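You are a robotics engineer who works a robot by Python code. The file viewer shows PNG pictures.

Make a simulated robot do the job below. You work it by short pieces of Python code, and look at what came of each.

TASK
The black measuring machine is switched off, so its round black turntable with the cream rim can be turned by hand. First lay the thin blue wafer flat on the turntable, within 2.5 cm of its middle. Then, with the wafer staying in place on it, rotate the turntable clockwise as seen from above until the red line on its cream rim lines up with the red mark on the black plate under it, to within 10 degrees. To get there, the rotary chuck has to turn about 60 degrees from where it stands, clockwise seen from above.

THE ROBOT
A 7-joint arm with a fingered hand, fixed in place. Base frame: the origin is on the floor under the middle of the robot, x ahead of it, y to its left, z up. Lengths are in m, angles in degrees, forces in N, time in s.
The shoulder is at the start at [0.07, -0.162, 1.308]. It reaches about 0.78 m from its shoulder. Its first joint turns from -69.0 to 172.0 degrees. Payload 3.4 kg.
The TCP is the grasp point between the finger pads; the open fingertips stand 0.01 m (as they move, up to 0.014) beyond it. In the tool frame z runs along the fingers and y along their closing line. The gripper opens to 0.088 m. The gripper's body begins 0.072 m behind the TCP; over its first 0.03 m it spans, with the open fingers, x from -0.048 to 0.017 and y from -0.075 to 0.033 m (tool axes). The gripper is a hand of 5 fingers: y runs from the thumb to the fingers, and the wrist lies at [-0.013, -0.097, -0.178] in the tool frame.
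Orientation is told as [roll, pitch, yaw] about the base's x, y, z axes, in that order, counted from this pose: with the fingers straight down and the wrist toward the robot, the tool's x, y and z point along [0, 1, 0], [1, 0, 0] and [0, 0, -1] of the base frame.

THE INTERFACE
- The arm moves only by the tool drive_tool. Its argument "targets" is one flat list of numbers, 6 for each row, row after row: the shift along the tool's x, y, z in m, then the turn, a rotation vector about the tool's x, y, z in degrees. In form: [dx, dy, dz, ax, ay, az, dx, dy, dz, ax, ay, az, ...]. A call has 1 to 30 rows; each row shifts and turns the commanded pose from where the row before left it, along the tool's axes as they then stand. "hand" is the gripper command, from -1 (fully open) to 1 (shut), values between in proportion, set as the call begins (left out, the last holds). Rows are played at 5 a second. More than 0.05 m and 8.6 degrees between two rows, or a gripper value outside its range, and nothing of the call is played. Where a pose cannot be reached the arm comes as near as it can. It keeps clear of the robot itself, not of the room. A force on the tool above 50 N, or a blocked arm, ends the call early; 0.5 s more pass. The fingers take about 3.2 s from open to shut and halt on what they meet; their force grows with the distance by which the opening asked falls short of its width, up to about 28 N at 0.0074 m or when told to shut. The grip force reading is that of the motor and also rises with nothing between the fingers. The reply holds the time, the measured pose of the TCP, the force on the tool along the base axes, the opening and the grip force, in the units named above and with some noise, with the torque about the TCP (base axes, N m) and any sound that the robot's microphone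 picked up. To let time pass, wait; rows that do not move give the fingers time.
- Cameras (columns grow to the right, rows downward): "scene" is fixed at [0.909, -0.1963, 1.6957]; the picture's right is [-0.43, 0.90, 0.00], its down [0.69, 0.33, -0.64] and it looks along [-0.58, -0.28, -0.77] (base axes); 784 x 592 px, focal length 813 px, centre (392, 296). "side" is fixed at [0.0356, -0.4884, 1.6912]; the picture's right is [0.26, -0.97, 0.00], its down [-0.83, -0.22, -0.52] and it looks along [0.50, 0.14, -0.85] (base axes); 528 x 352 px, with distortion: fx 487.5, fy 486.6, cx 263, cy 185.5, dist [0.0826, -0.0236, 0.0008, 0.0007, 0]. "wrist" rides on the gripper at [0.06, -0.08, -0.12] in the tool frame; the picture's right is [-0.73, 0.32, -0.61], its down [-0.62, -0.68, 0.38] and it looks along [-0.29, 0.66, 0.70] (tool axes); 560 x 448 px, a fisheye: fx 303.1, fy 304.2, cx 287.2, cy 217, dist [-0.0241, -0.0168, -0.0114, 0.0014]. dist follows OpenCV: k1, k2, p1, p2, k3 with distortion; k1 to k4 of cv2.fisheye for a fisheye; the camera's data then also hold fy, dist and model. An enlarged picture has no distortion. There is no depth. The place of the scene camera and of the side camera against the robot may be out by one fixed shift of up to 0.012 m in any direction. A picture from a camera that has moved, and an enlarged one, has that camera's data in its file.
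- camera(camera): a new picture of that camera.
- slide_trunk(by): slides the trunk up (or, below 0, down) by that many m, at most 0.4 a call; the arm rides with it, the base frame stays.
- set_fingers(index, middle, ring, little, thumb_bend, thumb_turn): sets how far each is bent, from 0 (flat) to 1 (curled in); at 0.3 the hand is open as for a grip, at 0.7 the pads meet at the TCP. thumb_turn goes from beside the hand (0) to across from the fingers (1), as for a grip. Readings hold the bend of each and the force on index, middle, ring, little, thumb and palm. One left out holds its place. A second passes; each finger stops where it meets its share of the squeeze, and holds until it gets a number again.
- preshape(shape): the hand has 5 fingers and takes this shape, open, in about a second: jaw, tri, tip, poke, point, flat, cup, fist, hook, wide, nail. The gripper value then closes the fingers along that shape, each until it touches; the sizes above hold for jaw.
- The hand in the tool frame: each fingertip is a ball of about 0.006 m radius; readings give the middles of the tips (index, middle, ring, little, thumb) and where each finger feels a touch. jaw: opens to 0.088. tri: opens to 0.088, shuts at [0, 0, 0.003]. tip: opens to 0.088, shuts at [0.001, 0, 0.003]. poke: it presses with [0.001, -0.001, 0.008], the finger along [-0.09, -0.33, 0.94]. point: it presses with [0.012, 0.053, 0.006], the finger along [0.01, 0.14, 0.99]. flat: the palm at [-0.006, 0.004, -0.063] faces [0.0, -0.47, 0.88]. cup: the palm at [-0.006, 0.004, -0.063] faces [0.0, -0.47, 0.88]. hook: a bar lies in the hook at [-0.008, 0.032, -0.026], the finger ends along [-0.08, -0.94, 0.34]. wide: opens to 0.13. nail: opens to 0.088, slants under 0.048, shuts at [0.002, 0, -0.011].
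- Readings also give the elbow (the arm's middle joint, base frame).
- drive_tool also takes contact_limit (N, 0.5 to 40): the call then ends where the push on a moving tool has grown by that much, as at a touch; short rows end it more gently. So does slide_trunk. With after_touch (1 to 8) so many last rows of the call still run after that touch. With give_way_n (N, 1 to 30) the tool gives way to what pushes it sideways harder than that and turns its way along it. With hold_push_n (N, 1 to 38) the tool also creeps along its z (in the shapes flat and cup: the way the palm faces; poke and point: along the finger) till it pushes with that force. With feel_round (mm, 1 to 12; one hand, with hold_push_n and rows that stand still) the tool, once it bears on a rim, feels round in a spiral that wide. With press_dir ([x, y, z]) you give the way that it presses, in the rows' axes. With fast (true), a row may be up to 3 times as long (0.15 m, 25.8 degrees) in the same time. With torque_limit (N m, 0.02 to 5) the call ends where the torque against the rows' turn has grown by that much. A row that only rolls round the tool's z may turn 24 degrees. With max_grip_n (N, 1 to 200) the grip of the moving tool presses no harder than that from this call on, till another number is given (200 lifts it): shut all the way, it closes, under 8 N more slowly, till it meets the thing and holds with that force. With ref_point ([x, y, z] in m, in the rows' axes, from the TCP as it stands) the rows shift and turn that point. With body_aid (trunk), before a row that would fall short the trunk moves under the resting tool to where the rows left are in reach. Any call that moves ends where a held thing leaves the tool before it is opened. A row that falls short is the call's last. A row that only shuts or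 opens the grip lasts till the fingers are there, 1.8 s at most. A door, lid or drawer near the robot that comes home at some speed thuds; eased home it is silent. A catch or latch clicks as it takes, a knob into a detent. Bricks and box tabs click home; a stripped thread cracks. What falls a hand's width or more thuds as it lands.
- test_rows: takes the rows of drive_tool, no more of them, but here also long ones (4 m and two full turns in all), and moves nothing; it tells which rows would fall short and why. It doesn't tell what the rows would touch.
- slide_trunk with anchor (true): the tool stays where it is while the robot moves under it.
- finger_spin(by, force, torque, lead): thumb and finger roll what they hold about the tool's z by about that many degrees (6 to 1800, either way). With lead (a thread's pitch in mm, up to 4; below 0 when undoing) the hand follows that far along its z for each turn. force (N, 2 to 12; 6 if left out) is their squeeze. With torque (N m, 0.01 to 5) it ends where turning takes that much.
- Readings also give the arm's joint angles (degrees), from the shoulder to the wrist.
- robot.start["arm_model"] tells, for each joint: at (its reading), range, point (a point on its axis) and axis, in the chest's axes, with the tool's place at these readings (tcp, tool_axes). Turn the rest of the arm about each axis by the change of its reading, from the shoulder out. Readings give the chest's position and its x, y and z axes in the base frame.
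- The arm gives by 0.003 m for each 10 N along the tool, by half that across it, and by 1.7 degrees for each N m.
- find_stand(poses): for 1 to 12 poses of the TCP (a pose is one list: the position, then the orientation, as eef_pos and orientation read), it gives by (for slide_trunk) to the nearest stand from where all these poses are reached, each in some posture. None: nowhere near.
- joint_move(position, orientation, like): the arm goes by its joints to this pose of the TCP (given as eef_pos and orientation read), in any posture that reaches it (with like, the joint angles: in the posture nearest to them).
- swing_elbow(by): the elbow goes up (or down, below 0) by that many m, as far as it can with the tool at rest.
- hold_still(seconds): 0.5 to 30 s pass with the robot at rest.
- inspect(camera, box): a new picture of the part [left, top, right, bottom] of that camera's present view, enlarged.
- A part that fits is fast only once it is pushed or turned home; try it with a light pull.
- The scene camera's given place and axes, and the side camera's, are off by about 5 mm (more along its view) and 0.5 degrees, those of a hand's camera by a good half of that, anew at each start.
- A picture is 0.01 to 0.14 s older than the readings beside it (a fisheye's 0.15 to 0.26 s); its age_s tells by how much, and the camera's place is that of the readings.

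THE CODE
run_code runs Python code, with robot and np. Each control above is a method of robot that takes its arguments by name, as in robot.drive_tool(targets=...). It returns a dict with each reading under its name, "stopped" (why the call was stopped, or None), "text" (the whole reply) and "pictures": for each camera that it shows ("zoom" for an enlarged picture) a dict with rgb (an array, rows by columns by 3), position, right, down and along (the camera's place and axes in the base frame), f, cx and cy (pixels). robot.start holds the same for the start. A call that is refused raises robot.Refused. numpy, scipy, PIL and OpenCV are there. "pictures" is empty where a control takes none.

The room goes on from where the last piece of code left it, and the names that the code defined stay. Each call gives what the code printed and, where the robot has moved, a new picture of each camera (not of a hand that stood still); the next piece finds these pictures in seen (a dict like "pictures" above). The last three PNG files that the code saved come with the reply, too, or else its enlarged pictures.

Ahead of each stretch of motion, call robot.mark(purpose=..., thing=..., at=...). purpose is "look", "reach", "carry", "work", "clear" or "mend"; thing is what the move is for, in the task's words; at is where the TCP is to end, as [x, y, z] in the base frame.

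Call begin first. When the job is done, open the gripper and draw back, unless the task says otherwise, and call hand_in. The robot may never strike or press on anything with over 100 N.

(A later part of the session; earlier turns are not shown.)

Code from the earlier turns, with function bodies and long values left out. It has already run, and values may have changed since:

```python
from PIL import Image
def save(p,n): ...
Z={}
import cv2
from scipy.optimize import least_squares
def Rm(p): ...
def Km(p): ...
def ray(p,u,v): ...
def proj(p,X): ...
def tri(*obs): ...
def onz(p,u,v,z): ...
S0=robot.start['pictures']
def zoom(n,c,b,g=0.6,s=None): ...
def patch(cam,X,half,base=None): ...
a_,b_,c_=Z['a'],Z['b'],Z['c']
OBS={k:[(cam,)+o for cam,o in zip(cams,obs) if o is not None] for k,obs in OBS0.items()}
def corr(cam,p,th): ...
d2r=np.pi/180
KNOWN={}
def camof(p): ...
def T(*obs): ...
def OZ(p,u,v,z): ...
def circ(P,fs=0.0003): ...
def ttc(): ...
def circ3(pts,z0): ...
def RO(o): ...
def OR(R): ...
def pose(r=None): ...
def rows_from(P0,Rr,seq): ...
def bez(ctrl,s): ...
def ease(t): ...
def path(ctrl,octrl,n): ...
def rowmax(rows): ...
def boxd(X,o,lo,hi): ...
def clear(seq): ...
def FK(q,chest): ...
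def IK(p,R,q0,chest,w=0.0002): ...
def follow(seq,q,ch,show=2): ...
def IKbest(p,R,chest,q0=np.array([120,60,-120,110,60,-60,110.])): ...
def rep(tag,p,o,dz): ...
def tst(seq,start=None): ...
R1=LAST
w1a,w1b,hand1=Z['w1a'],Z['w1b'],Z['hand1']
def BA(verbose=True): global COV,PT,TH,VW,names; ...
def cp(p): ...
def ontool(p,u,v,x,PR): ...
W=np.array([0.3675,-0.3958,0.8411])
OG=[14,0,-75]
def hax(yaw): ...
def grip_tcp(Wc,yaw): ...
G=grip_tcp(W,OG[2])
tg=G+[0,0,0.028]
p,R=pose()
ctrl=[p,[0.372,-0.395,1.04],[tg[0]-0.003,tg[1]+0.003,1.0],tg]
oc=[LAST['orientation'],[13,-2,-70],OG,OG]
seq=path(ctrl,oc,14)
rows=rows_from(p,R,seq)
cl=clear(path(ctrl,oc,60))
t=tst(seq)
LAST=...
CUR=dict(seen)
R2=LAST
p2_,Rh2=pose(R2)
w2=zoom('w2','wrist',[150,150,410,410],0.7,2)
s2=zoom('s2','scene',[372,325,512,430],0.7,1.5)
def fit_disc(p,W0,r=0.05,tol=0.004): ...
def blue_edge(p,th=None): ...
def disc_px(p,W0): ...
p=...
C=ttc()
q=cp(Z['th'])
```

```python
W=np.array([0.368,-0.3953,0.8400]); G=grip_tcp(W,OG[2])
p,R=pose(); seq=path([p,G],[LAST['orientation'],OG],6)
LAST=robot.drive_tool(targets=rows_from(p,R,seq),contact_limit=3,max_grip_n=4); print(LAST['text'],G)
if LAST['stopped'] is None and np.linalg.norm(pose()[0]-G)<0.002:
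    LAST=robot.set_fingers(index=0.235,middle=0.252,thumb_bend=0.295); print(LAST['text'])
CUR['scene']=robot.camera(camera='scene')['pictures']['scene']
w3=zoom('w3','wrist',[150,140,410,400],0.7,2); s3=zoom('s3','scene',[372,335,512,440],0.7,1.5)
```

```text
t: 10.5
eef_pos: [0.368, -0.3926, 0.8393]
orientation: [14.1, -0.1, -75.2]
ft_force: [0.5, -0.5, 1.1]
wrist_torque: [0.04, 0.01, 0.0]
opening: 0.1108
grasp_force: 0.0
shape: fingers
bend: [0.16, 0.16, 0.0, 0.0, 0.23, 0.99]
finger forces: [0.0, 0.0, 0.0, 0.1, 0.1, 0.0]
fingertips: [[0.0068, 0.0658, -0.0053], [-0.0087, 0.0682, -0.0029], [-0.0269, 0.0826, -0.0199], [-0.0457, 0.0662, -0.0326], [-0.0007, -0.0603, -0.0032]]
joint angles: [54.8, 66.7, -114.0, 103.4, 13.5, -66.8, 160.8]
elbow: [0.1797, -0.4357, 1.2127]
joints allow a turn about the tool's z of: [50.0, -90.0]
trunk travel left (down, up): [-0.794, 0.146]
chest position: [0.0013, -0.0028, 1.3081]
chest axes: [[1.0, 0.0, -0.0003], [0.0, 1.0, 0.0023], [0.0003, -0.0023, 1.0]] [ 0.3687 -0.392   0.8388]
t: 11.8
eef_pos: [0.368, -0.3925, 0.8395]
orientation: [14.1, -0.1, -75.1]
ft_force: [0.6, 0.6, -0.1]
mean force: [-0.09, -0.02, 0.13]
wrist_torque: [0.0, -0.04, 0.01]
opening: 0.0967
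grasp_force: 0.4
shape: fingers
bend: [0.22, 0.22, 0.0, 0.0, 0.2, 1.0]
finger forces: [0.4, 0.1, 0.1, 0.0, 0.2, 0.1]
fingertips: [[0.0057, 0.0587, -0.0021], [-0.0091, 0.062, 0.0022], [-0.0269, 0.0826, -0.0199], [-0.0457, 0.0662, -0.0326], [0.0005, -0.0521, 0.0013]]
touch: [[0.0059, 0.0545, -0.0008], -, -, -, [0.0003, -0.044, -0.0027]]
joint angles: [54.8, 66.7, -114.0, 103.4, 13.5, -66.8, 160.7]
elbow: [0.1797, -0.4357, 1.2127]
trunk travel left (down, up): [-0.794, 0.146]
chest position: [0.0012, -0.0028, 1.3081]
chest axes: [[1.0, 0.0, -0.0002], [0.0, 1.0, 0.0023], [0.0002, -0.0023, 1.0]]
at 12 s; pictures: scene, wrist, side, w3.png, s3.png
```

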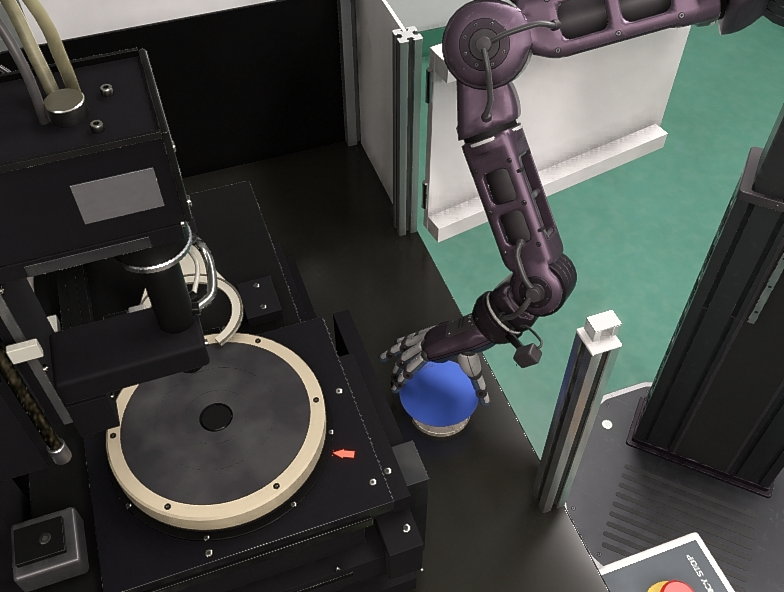

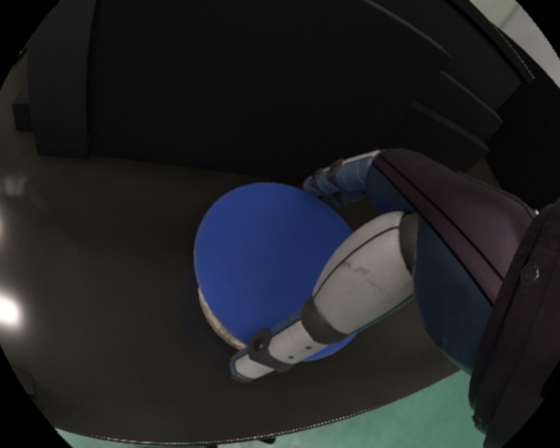

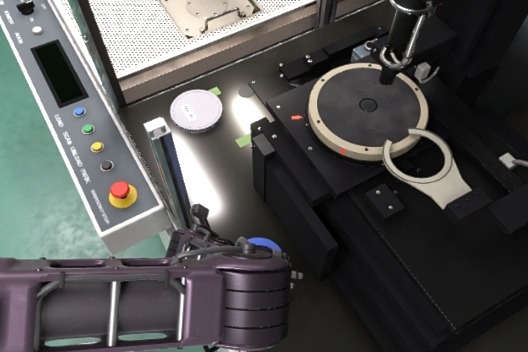

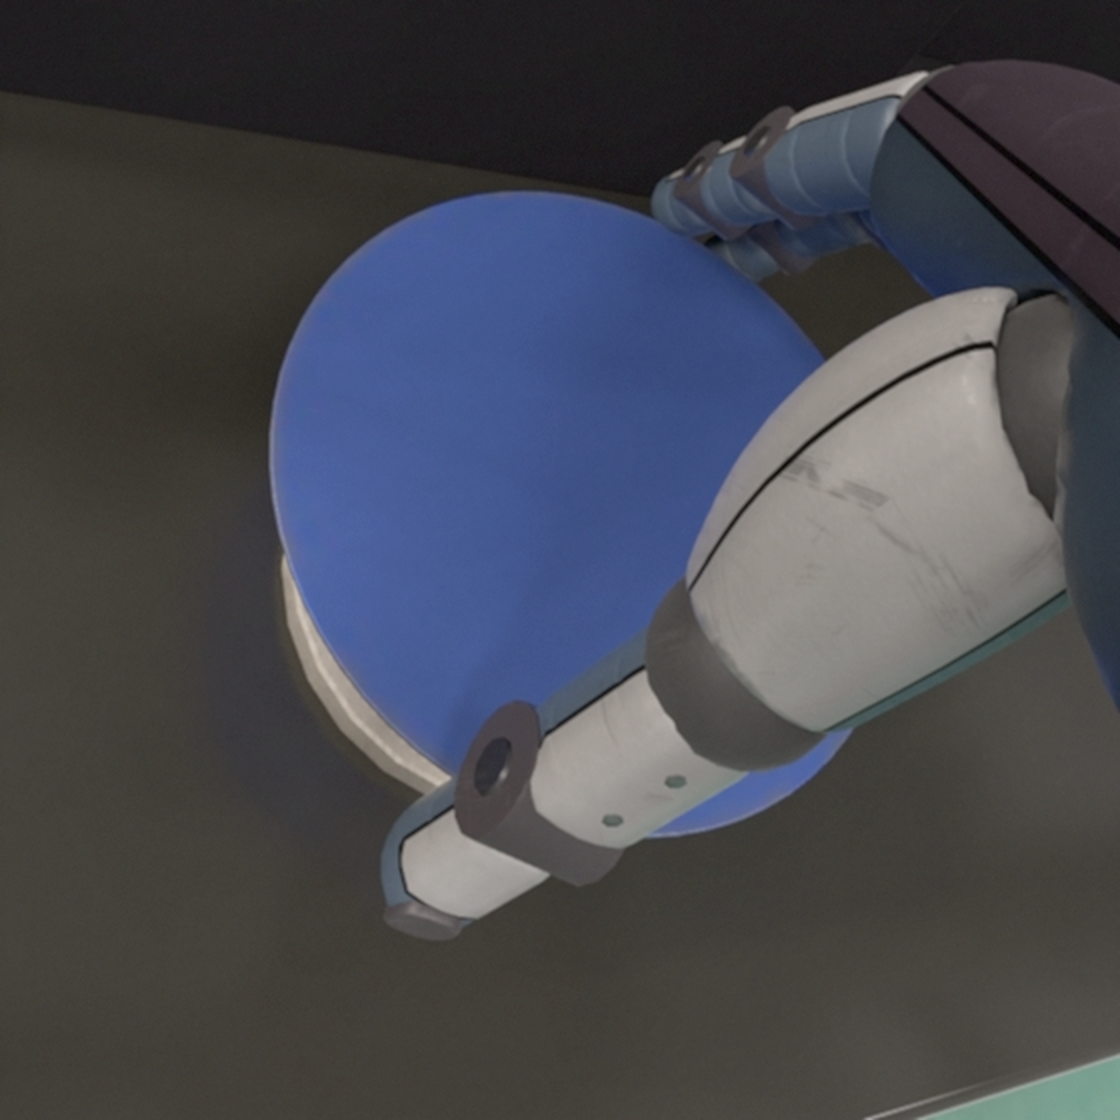

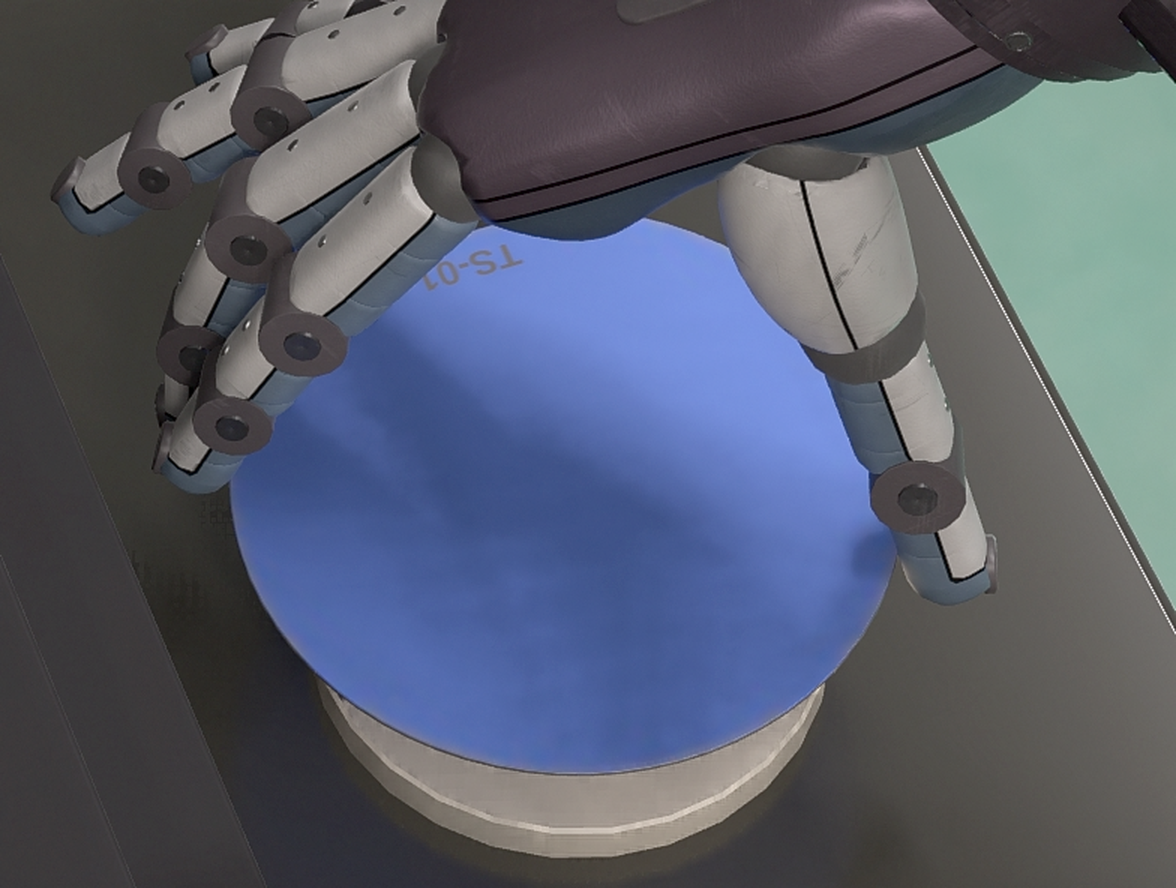

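```python
LAST=robot.set_fingers(index=0.265,middle=0.30,thumb_bend=0.325); print(LAST['text'])
w3=zoom('w3','wrist',[150,140,410,400],0.7,2); s3=zoom('s3','scene',[372,335,512,440],0.7,1.5)
print(disc_px(s3,W+[0,0,0.0008])[1])
```

```text
t: 12.9
eef_pos: [0.3679, -0.3926, 0.8397]
orientation: [14.1, -0.1, -75.1]
ft_force: [0.3, 0.0, 1.1]
mean force: [0.17, 0.14, 0.36]
wrist_torque: [-0.03, -0.05, -0.01]
opening: 0.0949
grasp_force: 1.8
shape: fingers
bend: [0.22, 0.25, 0.0, 0.0, 0.25, 0.94]
finger forces: [1.2, 0.9, 0.0, 0.0, 1.7, 0.0]
fingertips: [[0.0055, 0.0582, -0.0017], [-0.0096, 0.0569, 0.0027], [-0.0269, 0.0826, -0.0199], [-0.0457, 0.0662, -0.0326], [0.0037, -0.0519, 0.0012]]
touch: [[0.0056, 0.0539, 0.0004], [-0.0094, 0.053, -0.0039], -, -, [0.0029, -0.0446, -0.0008]]
joint angles: [54.8, 66.7, -114.0, 103.5, 13.5, -66.8, 160.7]
elbow: [0.1824, -0.4365, 1.2142]
trunk travel left (down, up): [-0.794, 0.146]
chest position: [0.0011, -0.0027, 1.3081]
chest axes: [[1.0, 0.0, -0.0002], [0.0, 1.0, 0.0022], [0.0002, -0.0022, 1.0]]
[ 0.3692 -0.3968  0.0499]
at 13 s; pictures: scene, wrist, side, w3.png, s3.png
```

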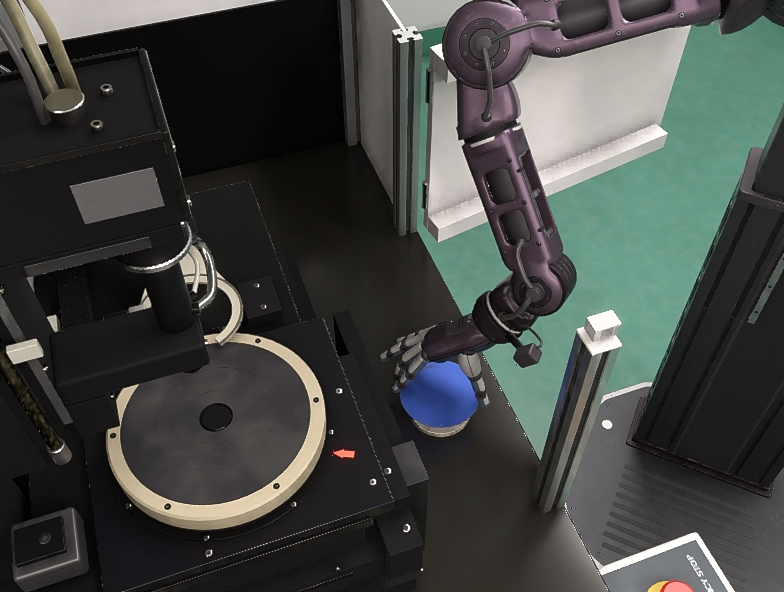

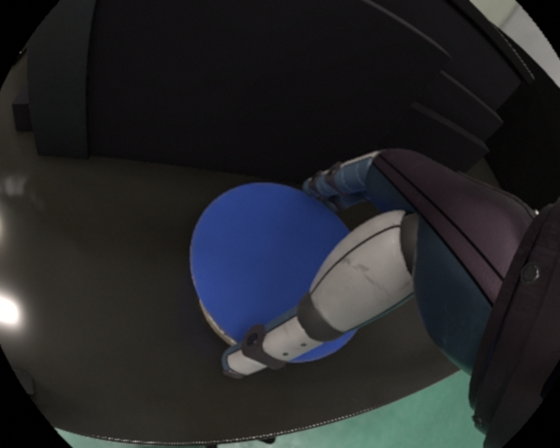

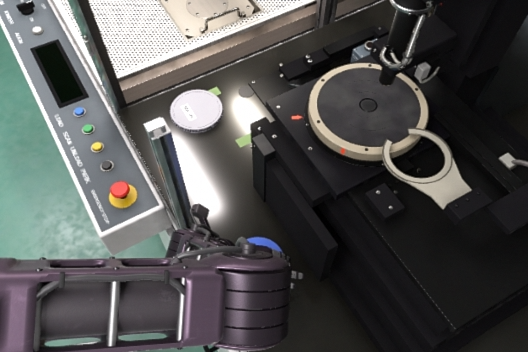

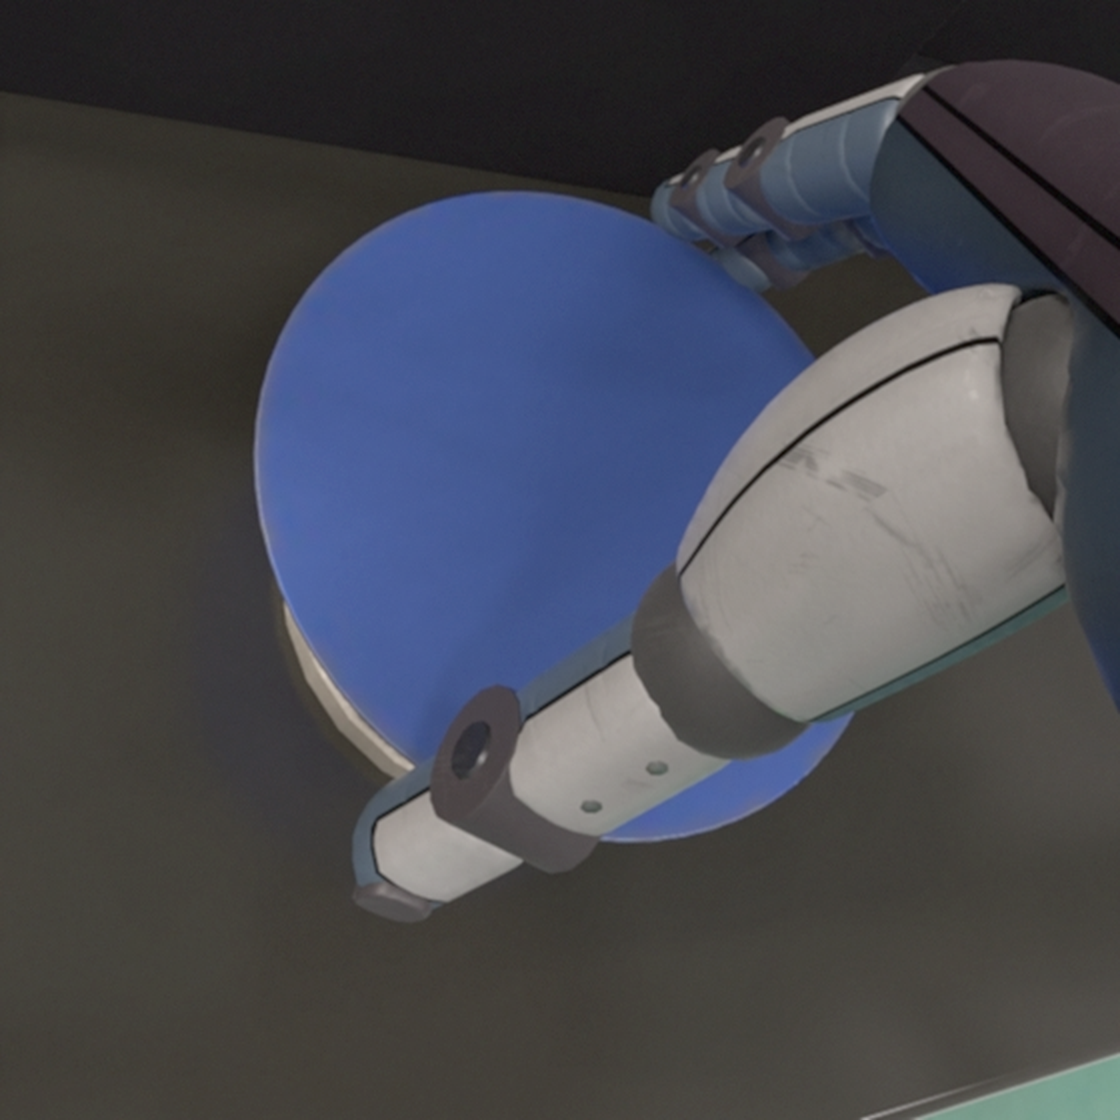

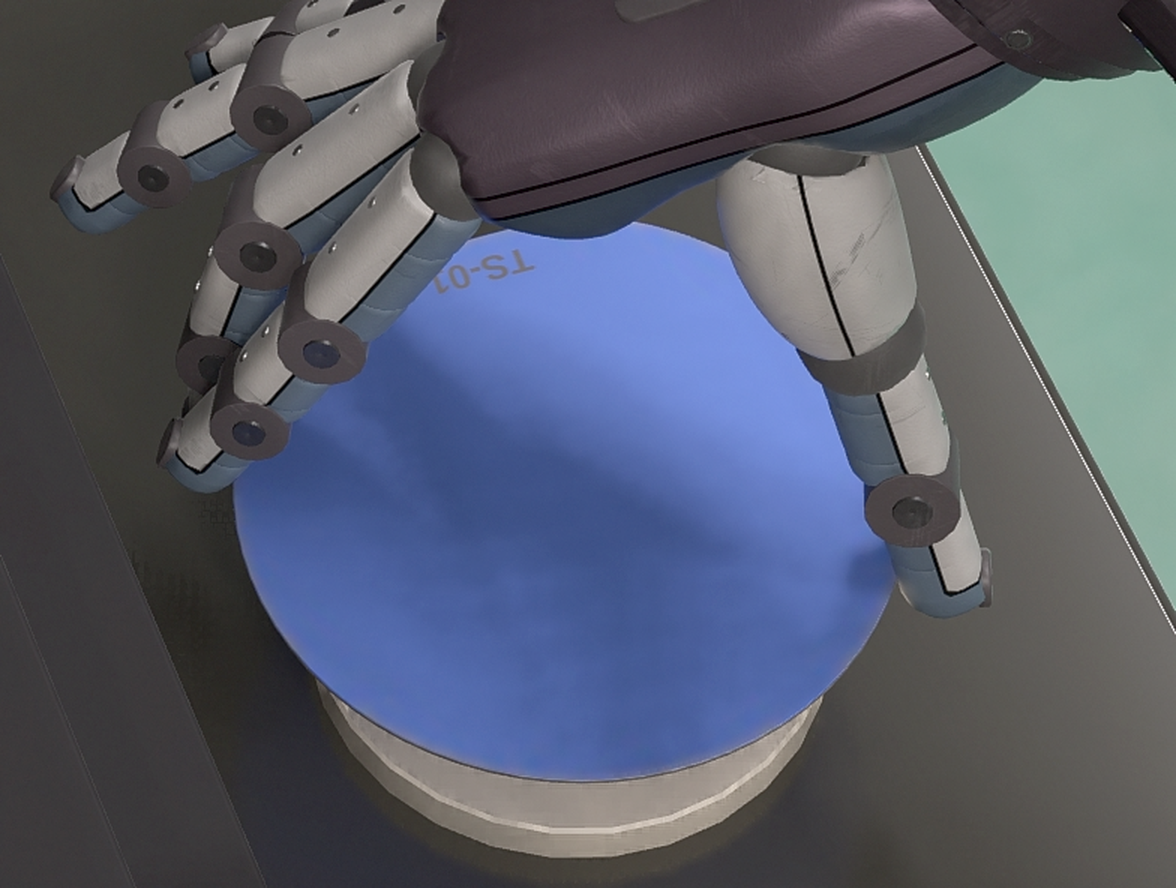

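```python
def disc_tool(p,r):
    # 3D fit of the wafer's outline in the tool frame (hand camera)
    P,R=pose(r); q=corr('wrist',p,TH); E=blue_edge(p); rs=[ray(q,u,v) for u,v in E[::2]]; O=R.T@(rs[0][0]-P); D=np.array([d for o,d in rs])@R
    def f(x,m=slice(None)):
        n=np.array([np.sin(x[3]),x[4],-np.cos(x[3])]); n/=np.linalg.norm(n); X=O+D[m]*(((x[:3]-O)@n)/(D[m]@n))[:,None]; return np.linalg.norm(X-x[:3],axis=1)-0.0497
    x=DT.copy()
    for tl in (0.004,0.0015,0.0006):
        m=np.abs(f(x))<tl; x=least_squares(f,x,args=(m,),loss='cauchy',f_scale=0.0002).x
    print('disc in tool',x[:3],'tilt',np.degrees(x[3:]),m.sum(),len(m)); return x
DT=np.array([0,0.0045,-0.001,14*d2r,0]); DT=disc_tool(w3,LAST)
PL=C+[-0.012,0.012,0.010]
robot.mark(purpose='carry',thing='thin blue wafer',at=[float(x) for x in PL])
p,R=pose(); seq=path([p,p+[0,0,0.008]],[LAST['orientation'],LAST['orientation']],4)
LAST=robot.drive_tool(targets=rows_from(p,R,seq)); print(LAST['text'])
w4=zoom('w4','wrist',[150,140,410,400],0.7,2); s4=zoom('s4','scene',[372,335,512,440],0.7,1.5); disc_tool(w4,LAST)
```

```text
disc in tool [0.0003 0.006  0.0004] tilt [13.746  -0.7772] 250 378
t: 14.1
eef_pos: [0.3672, -0.393, 0.8462]
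orientation: [14.1, -0.1, -75.1]
ft_force: [-0.6, -1.0, 0.2]
wrist_torque: [0.02, 0.01, 0.01]
opening: 0.0882
grasp_force: 0.1
shape: fingers
bend: [0.26, 0.26, 0.0, 0.0, 0.33, 0.96]
finger forces: [0.1, 0.1, 0.1, 0.0, 0.3, 0.0]
fingertips: [[0.0053, 0.0525, 0.0012], [-0.0088, 0.0561, 0.0043], [-0.0269, 0.0826, -0.0199], [-0.0457, 0.0662, -0.0326], [0.0045, -0.0498, 0.0021]]
joint angles: [55.4, 67.7, -113.6, 105.1, 13.9, -67.5, 159.9]
elbow: [0.1792, -0.4386, 1.2209]
joints allow a turn about the tool's z of: [50.0, -90.0]
trunk travel left (down, up): [-0.794, 0.146]
chest position: [0.0011, -0.0028, 1.3081]
chest axes: [[1.0, 0.0, -0.0002], [0.0, 1.0, 0.0023], [0.0002, -0.0023, 1.0]]
stopped in row 4: the held thing left the tool; the commanded pose is now the measured one
disc in tool [-0.0034  0.016   0.0384] tilt [  0.9385 -24.564 ] 139 381
at 14 s; pictures: scene, wrist, side, w4.png, s4.png
```

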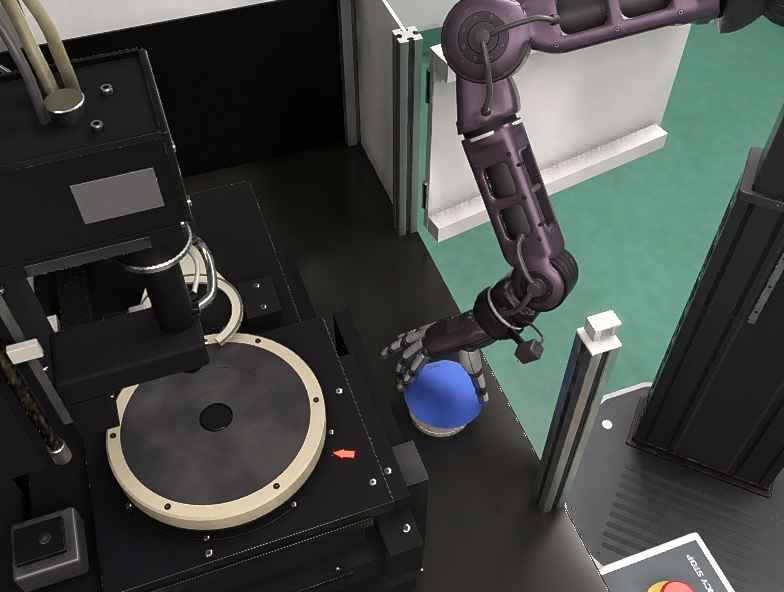

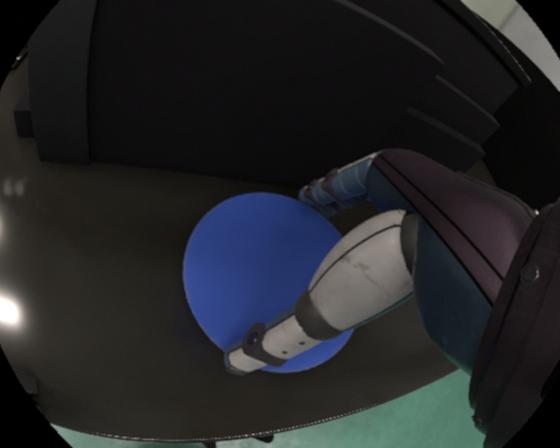

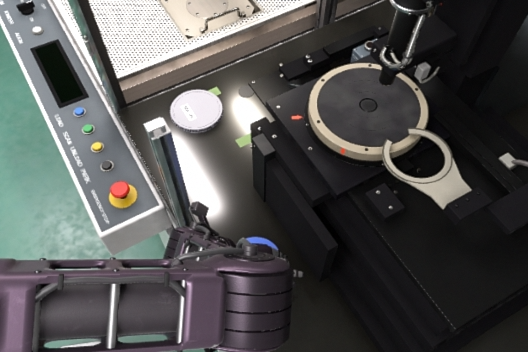

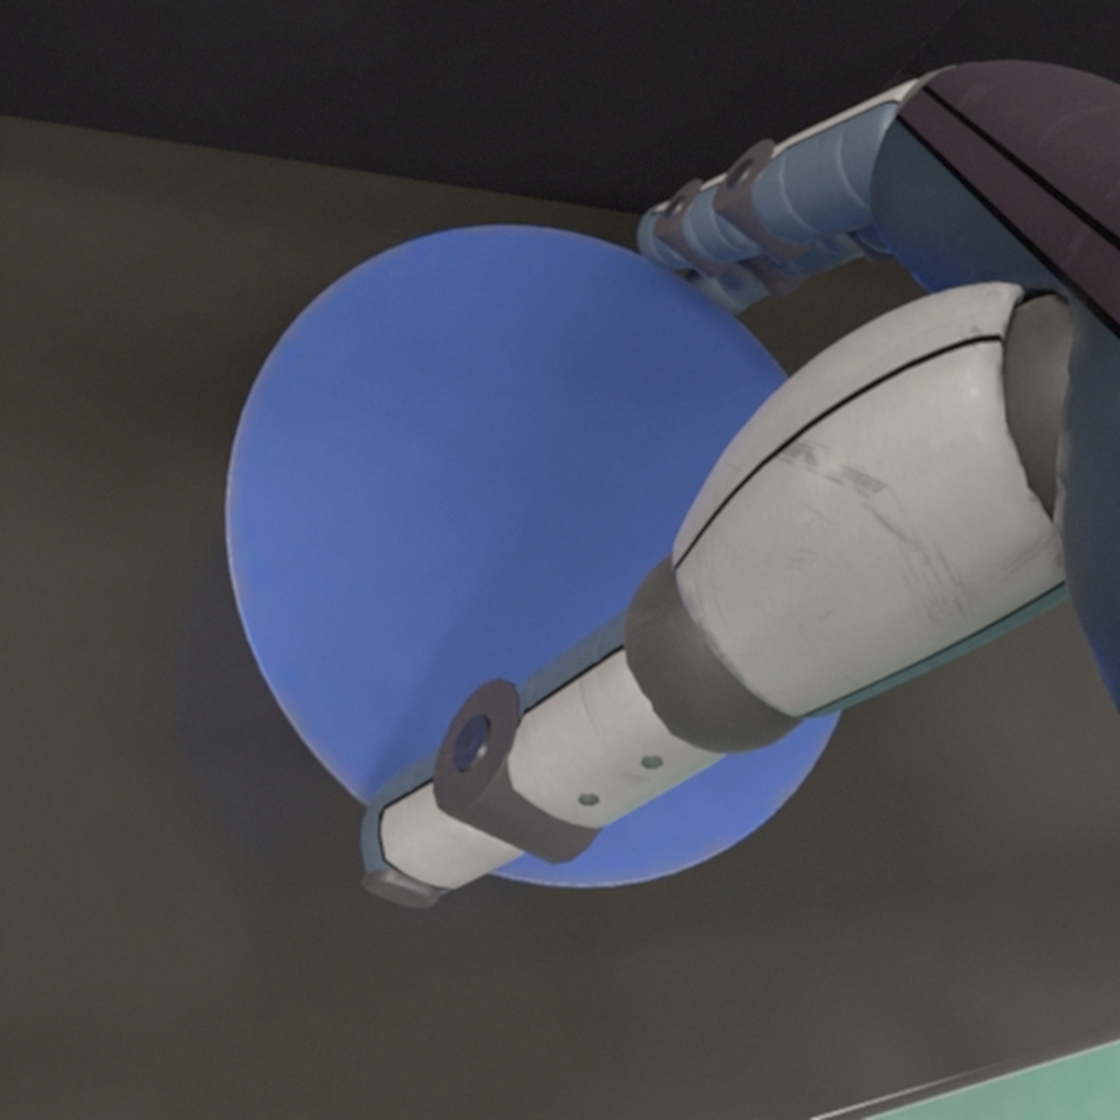

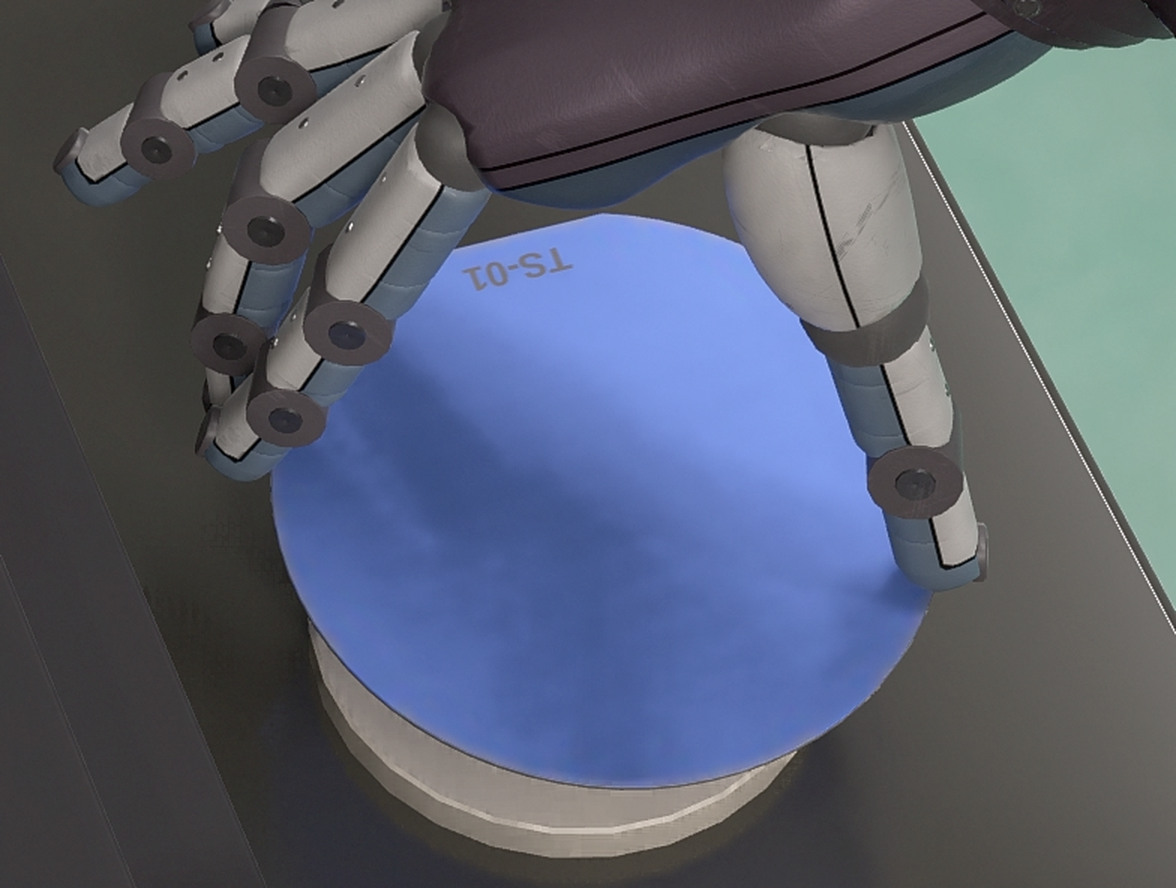

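```python
R4=LAST
R3={'eef_pos':[0.3679,-0.3926,0.8397],'orientation':[14.1,-0.1,-75.1],'fingertips':[[0.0055,0.0582,-0.0017],[-0.0096,0.0569,0.0027],[-0.0269,0.0826,-0.0199],[-0.0457,0.0662,-0.0326],[0.0037,-0.0519,0.0012]]}
def disc3(ps,W0):
    Os=[];Ds=[]
    for p in ps:
        q=corr(camof(p),p,TH); rs=[ray(q,u,v) for u,v in blue_edge(p)[::2]]; Os+= [o for o,d in rs]; Ds+=[d for o,d in rs]
    O=np.array(Os);D=np.array(Ds)
    def f(x,m=slice(None)):
        n=np.array([x[3],x[4],1.]); X=O[m]+D[m]*(((x[:3]-O[m])@n)/(D[m]@n))[:,None]; return np.linalg.norm(X-x[:3],axis=1)-0.0497
    x=np.r_[W0,0,0] if len(W0)==3 else np.array(W0)
    for tl in (0.004,0.002,0.001,0.0005):
        m=np.abs(f(x))<tl; x=least_squares(f,x,args=(m,),loss='cauchy',f_scale=tl/3).x
    print('disc',x[:3],'tilt',np.degrees(x[3:]),m.sum(),len(m),np.std(f(x,m))); return x
for r,ps in ((R2,(w2,s2)),(R3,(w3,s3)),(R4,(w4,s4))):
    c=disc_px(ps[1],W+([0,0.004,0] if r is R4 else [0,0,0]))[1]; x=disc3(ps,[c[0],c[1],0.84]); P,R=pose(r); print('  tool',R.T@(x[:3]-P))
for nm,r,(ps,a),(pw,b) in [('thumb IP open',R2,(s2,(974,459)),(w2,(489,770))),('thumb IP grip',R3,(s3,(911,511)),(w3,(471,750))),('thumb IP after',R4,(s4,(914,483)),(w4,(472,743))),
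   ('idx DIP open',R2,(s2,(199,379)),(w2,(713,96))),('idx DIP grip',R3,(s3,(249,432)),(w3,(690,177))),('idx DIP after',R4,(s4,(286,419)),(w4,(677,205))),
   ('idx PIP open',R2,(s2,(283,299)),(w2,(771,76))),('idx PIP grip',R3,(s3,(321,352)),(w3,(753,152))),('idx PIP after',R4,(s4,(346,333)),(w4,(741,173)))]:
    X,e=tri((cp(ps),a[0]/1.5,a[1]/1.5),(corr('wrist',pw,TH),b[0]/2,b[1]/2)); P,R=pose(r); print(nm,R.T@(X-P),e[0].round(4),r['fingertips'][4 if 'thumb' in nm else 0])
tiles=[]
for r,pw,ps in ((R3,w3,s3),(R4,w4,s4)):
    P,R=pose(r); row=[]
    for p,i,hw in ((pw,1,50),(ps,0,70),(ps,4,70)):
        q=corr(camof(p),p,TH); c=proj(q,P+R@np.array(r['fingertips'][i]))[0]; s=200/hw
        t=cv2.getRectSubPix(np.ascontiguousarray(p['rgb']).astype(np.uint8),(2*hw,2*hw),(float(c[0]),float(c[1])))
        t=cv2.resize(((t/255.)**0.55*255).astype(np.uint8),(400,400),interpolation=cv2.INTER_CUBIC)
        for tp in r['fingertips']:
            X=P+R@np.array(tp); u,v=(proj(q,X)[0]-c)*s+200; cv2.circle(t,(int(u),int(v)),int(0.006*p['f']*s/((X-q['position'])@q['along'])),(255,255,0),1)
        row.append(t)
    tiles.append(np.hstack(row))
Image.fromarray(np.vstack(tiles)).save('t.png')
zoom('f1','wrist',[275,155,365,245],0.55,1.5); zoom('f2','side',[215,215,303,273],0.6)
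```

```text
disc [ 0.3676 -0.3955  0.8402] tilt [ 0.1182 -1.6192] 538 947 0.0002490127545289784
  tool [-0.0092  0.0022  0.027 ]
disc [ 0.3694 -0.3971  0.8411] tilt [0.2571 0.7946] 485 966 0.0002309282590074663
  tool [ 0.0007  0.0047 -0.0013]
disc [ 0.3684 -0.3913  0.8425] tilt [0.009  3.3235] 383 960 0.00016759811084571453
  tool [ 0.0007 -0.0014  0.0039]
thumb IP open [ 0.0071 -0.0525 -0.0196] 0.0005 [-0.0007, -0.0603, -0.0032]
thumb IP grip [ 0.0106 -0.0455 -0.0162] 0.0004 [0.0037, -0.0519, 0.0012]
thumb IP after [ 0.0126 -0.0456 -0.0177] 0.0004 [0.0045, -0.0498, 0.0021]
idx DIP open [ 0.0138  0.0584 -0.0185] 0.0002 [0.0068, 0.0658, -0.0053]
idx DIP grip [ 0.0131  0.0515 -0.0142] 0.0006 [0.0055, 0.0582, -0.0017]
idx DIP after [ 0.014   0.0457 -0.013 ] 0.0006 [0.0053, 0.0525, 0.0012]
idx PIP open [ 0.0147  0.0471 -0.0364] 0.0002 [0.0068, 0.0658, -0.0053]
idx PIP grip [ 0.0143  0.0416 -0.033 ] 0.0006 [0.0055, 0.0582, -0.0017]
idx PIP after [ 0.0155  0.0377 -0.0322] 0.0003 [0.0053, 0.0525, 0.0012]
at 14 s; pictures: t.png, f1.png, f2.png
```

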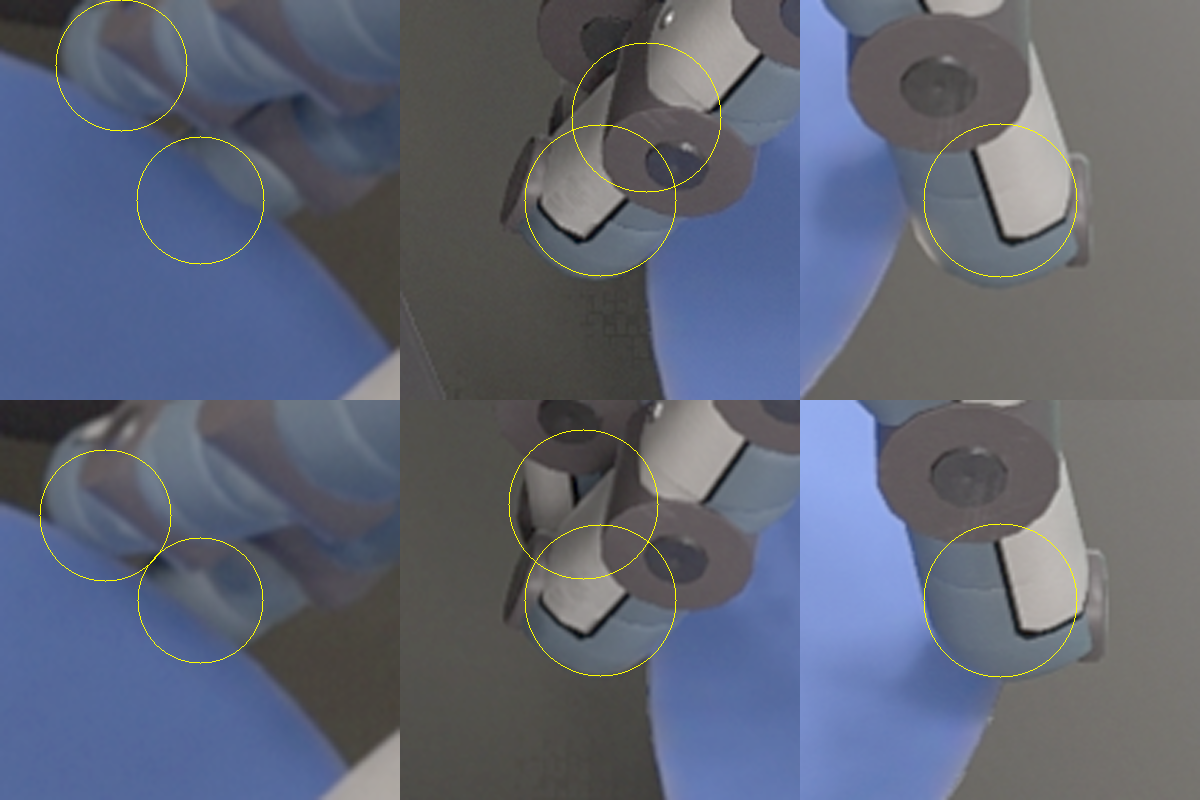

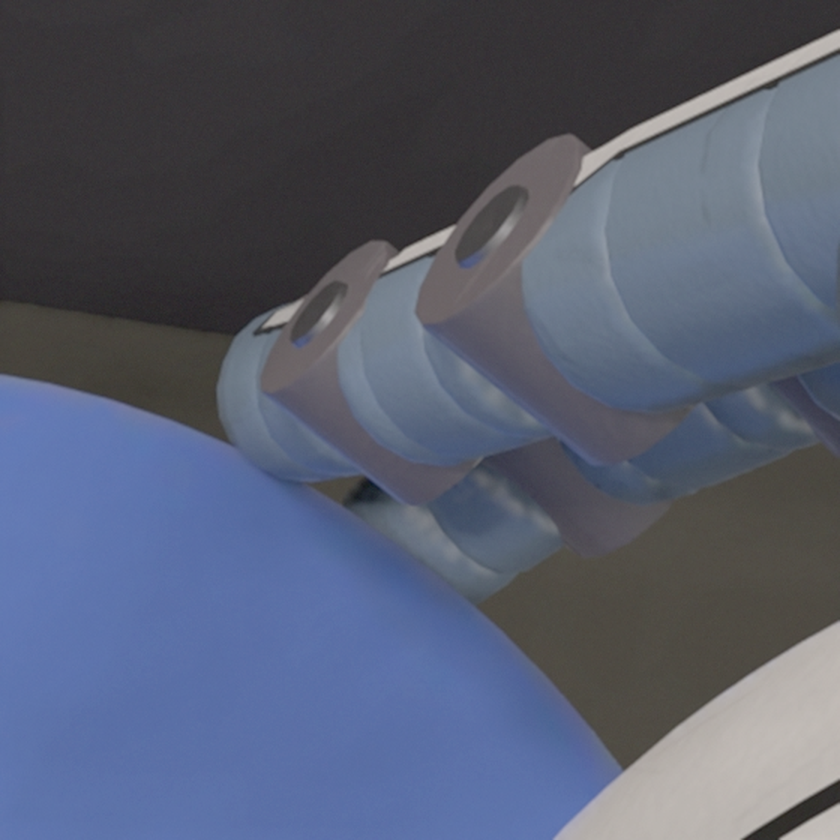

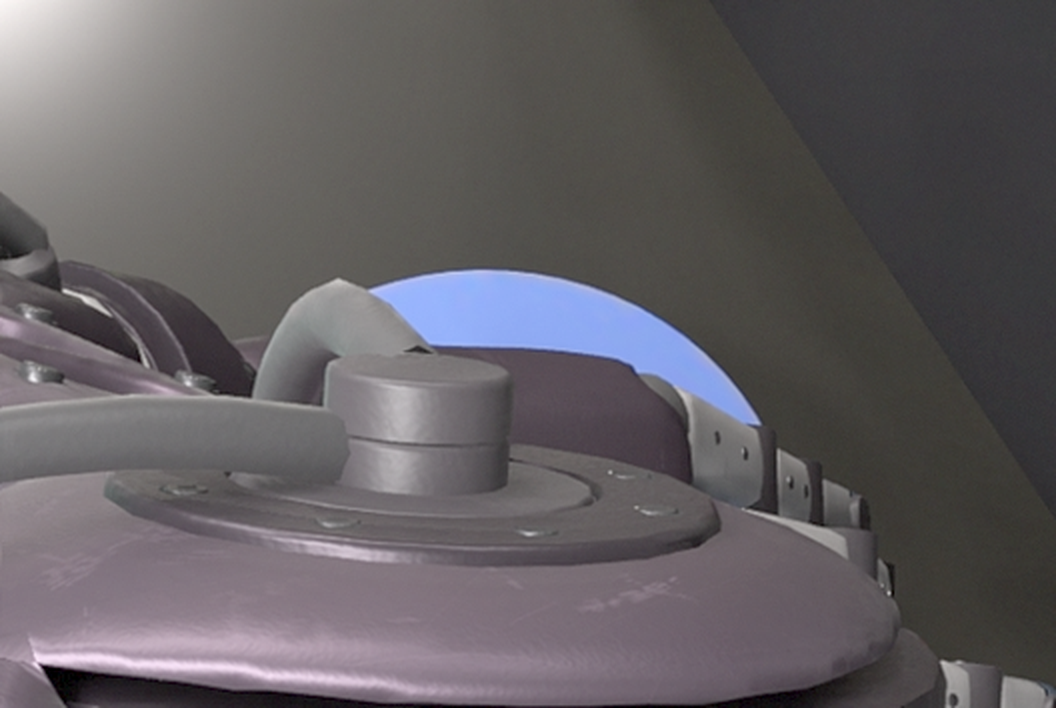

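```python
f2=Z['f2']; x=disc3((w4,s4,f2),[0.3684,-0.3913,0.8425,0,0.05]); x=disc3((s4,f2),x)
disc3((Z['sw'],Z['sidew']),W)
def ont(p,u,v,x,r):
    P,R=pose(r); o,d=ray(corr(camof(p),p,TH),u,v); o=R.T@(o-P); d=R.T@d; return o+d*(x-o[0])/d[0]
for nm,r,p,pip,dip,i in [('mid open',R2,s2,(230,198),(154,302),1),('mid open1',R1,hand1,(223,607),(177,692),1),('mid grip',R3,s3,(258,256),(213,366),1),('mid after',R4,s4,(265,230),(228,345),1),('ring flat',R4,s4,(274,90),(156,149),2),('idx open',R2,s2,(283,299),(199,379),0)]:
    tp=np.array(r['fingertips'][i]); a=ont(p,pip[0]/1.5,pip[1]/1.5,tp[0]+0.008,r); b=ont(p,dip[0]/1.5,dip[1]/1.5,tp[0]+0.0073,r)
    sl=lambda u,v:(round(float(np.degrees(np.arctan2(v[1]-u[1],v[2]-u[2])))),round(float(np.hypot(*(v-u)[1:])),4))
    print(nm,a,b,tp,'middle link',sl(a,b),'distal',sl(b,tp))
zoom('f3','scene',[365,335,445,395],0.55,1.5)
a=S0['wrist']['rgb'][140:260,280:420]; Image.fromarray(((a/255.)**0.55*255).astype(np.uint8)).resize((980,840),Image.BICUBIC).save('t.png')
```

```text
disc [ 0.3683 -0.3914  0.8424] tilt [-0.0458  3.6445] 458 1160 0.00020280203047669105
disc [ 0.3681 -0.3911  0.8421] tilt [0.3177 2.2059] 428 779 0.00013392871938032347
disc [ 0.368  -0.3957  0.8411] tilt [ 0.0812 -0.0383] 822 925 0.00018283096801363364
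mid open [-0.0007  0.0575 -0.0408] [-0.0014  0.0677 -0.0188] [-0.0087  0.0682 -0.0029] middle link (25, 0.0243) distal (2, 0.0159)
mid open1 [-0.0007  0.059  -0.0404] [-0.0014  0.069  -0.0184] [-0.0087  0.0682 -0.0029] middle link (24, 0.0242) distal (-3, 0.0155)
mid grip [-0.0016  0.0536 -0.0348] [-0.0023  0.0593 -0.0115] [-0.0096  0.0569  0.0027] middle link (14, 0.024) distal (-10, 0.0144)
mid after [-0.0008  0.0524 -0.0348] [-0.0015  0.0568 -0.011 ] [-0.0088  0.0561  0.0043] middle link (10, 0.0242) distal (-3, 0.0153)
ring flat [-0.0189  0.0547 -0.0463] [-0.0196  0.0719 -0.0312] [-0.0269  0.0826 -0.0199] middle link (48, 0.0229) distal (44, 0.0156)
idx open [ 0.0148  0.0471 -0.0368] [ 0.0141  0.0584 -0.019 ] [ 0.0068  0.0658 -0.0053] middle link (32, 0.0211) distal (28, 0.0156)
at 14 s; pictures: f3.png, t.png
```

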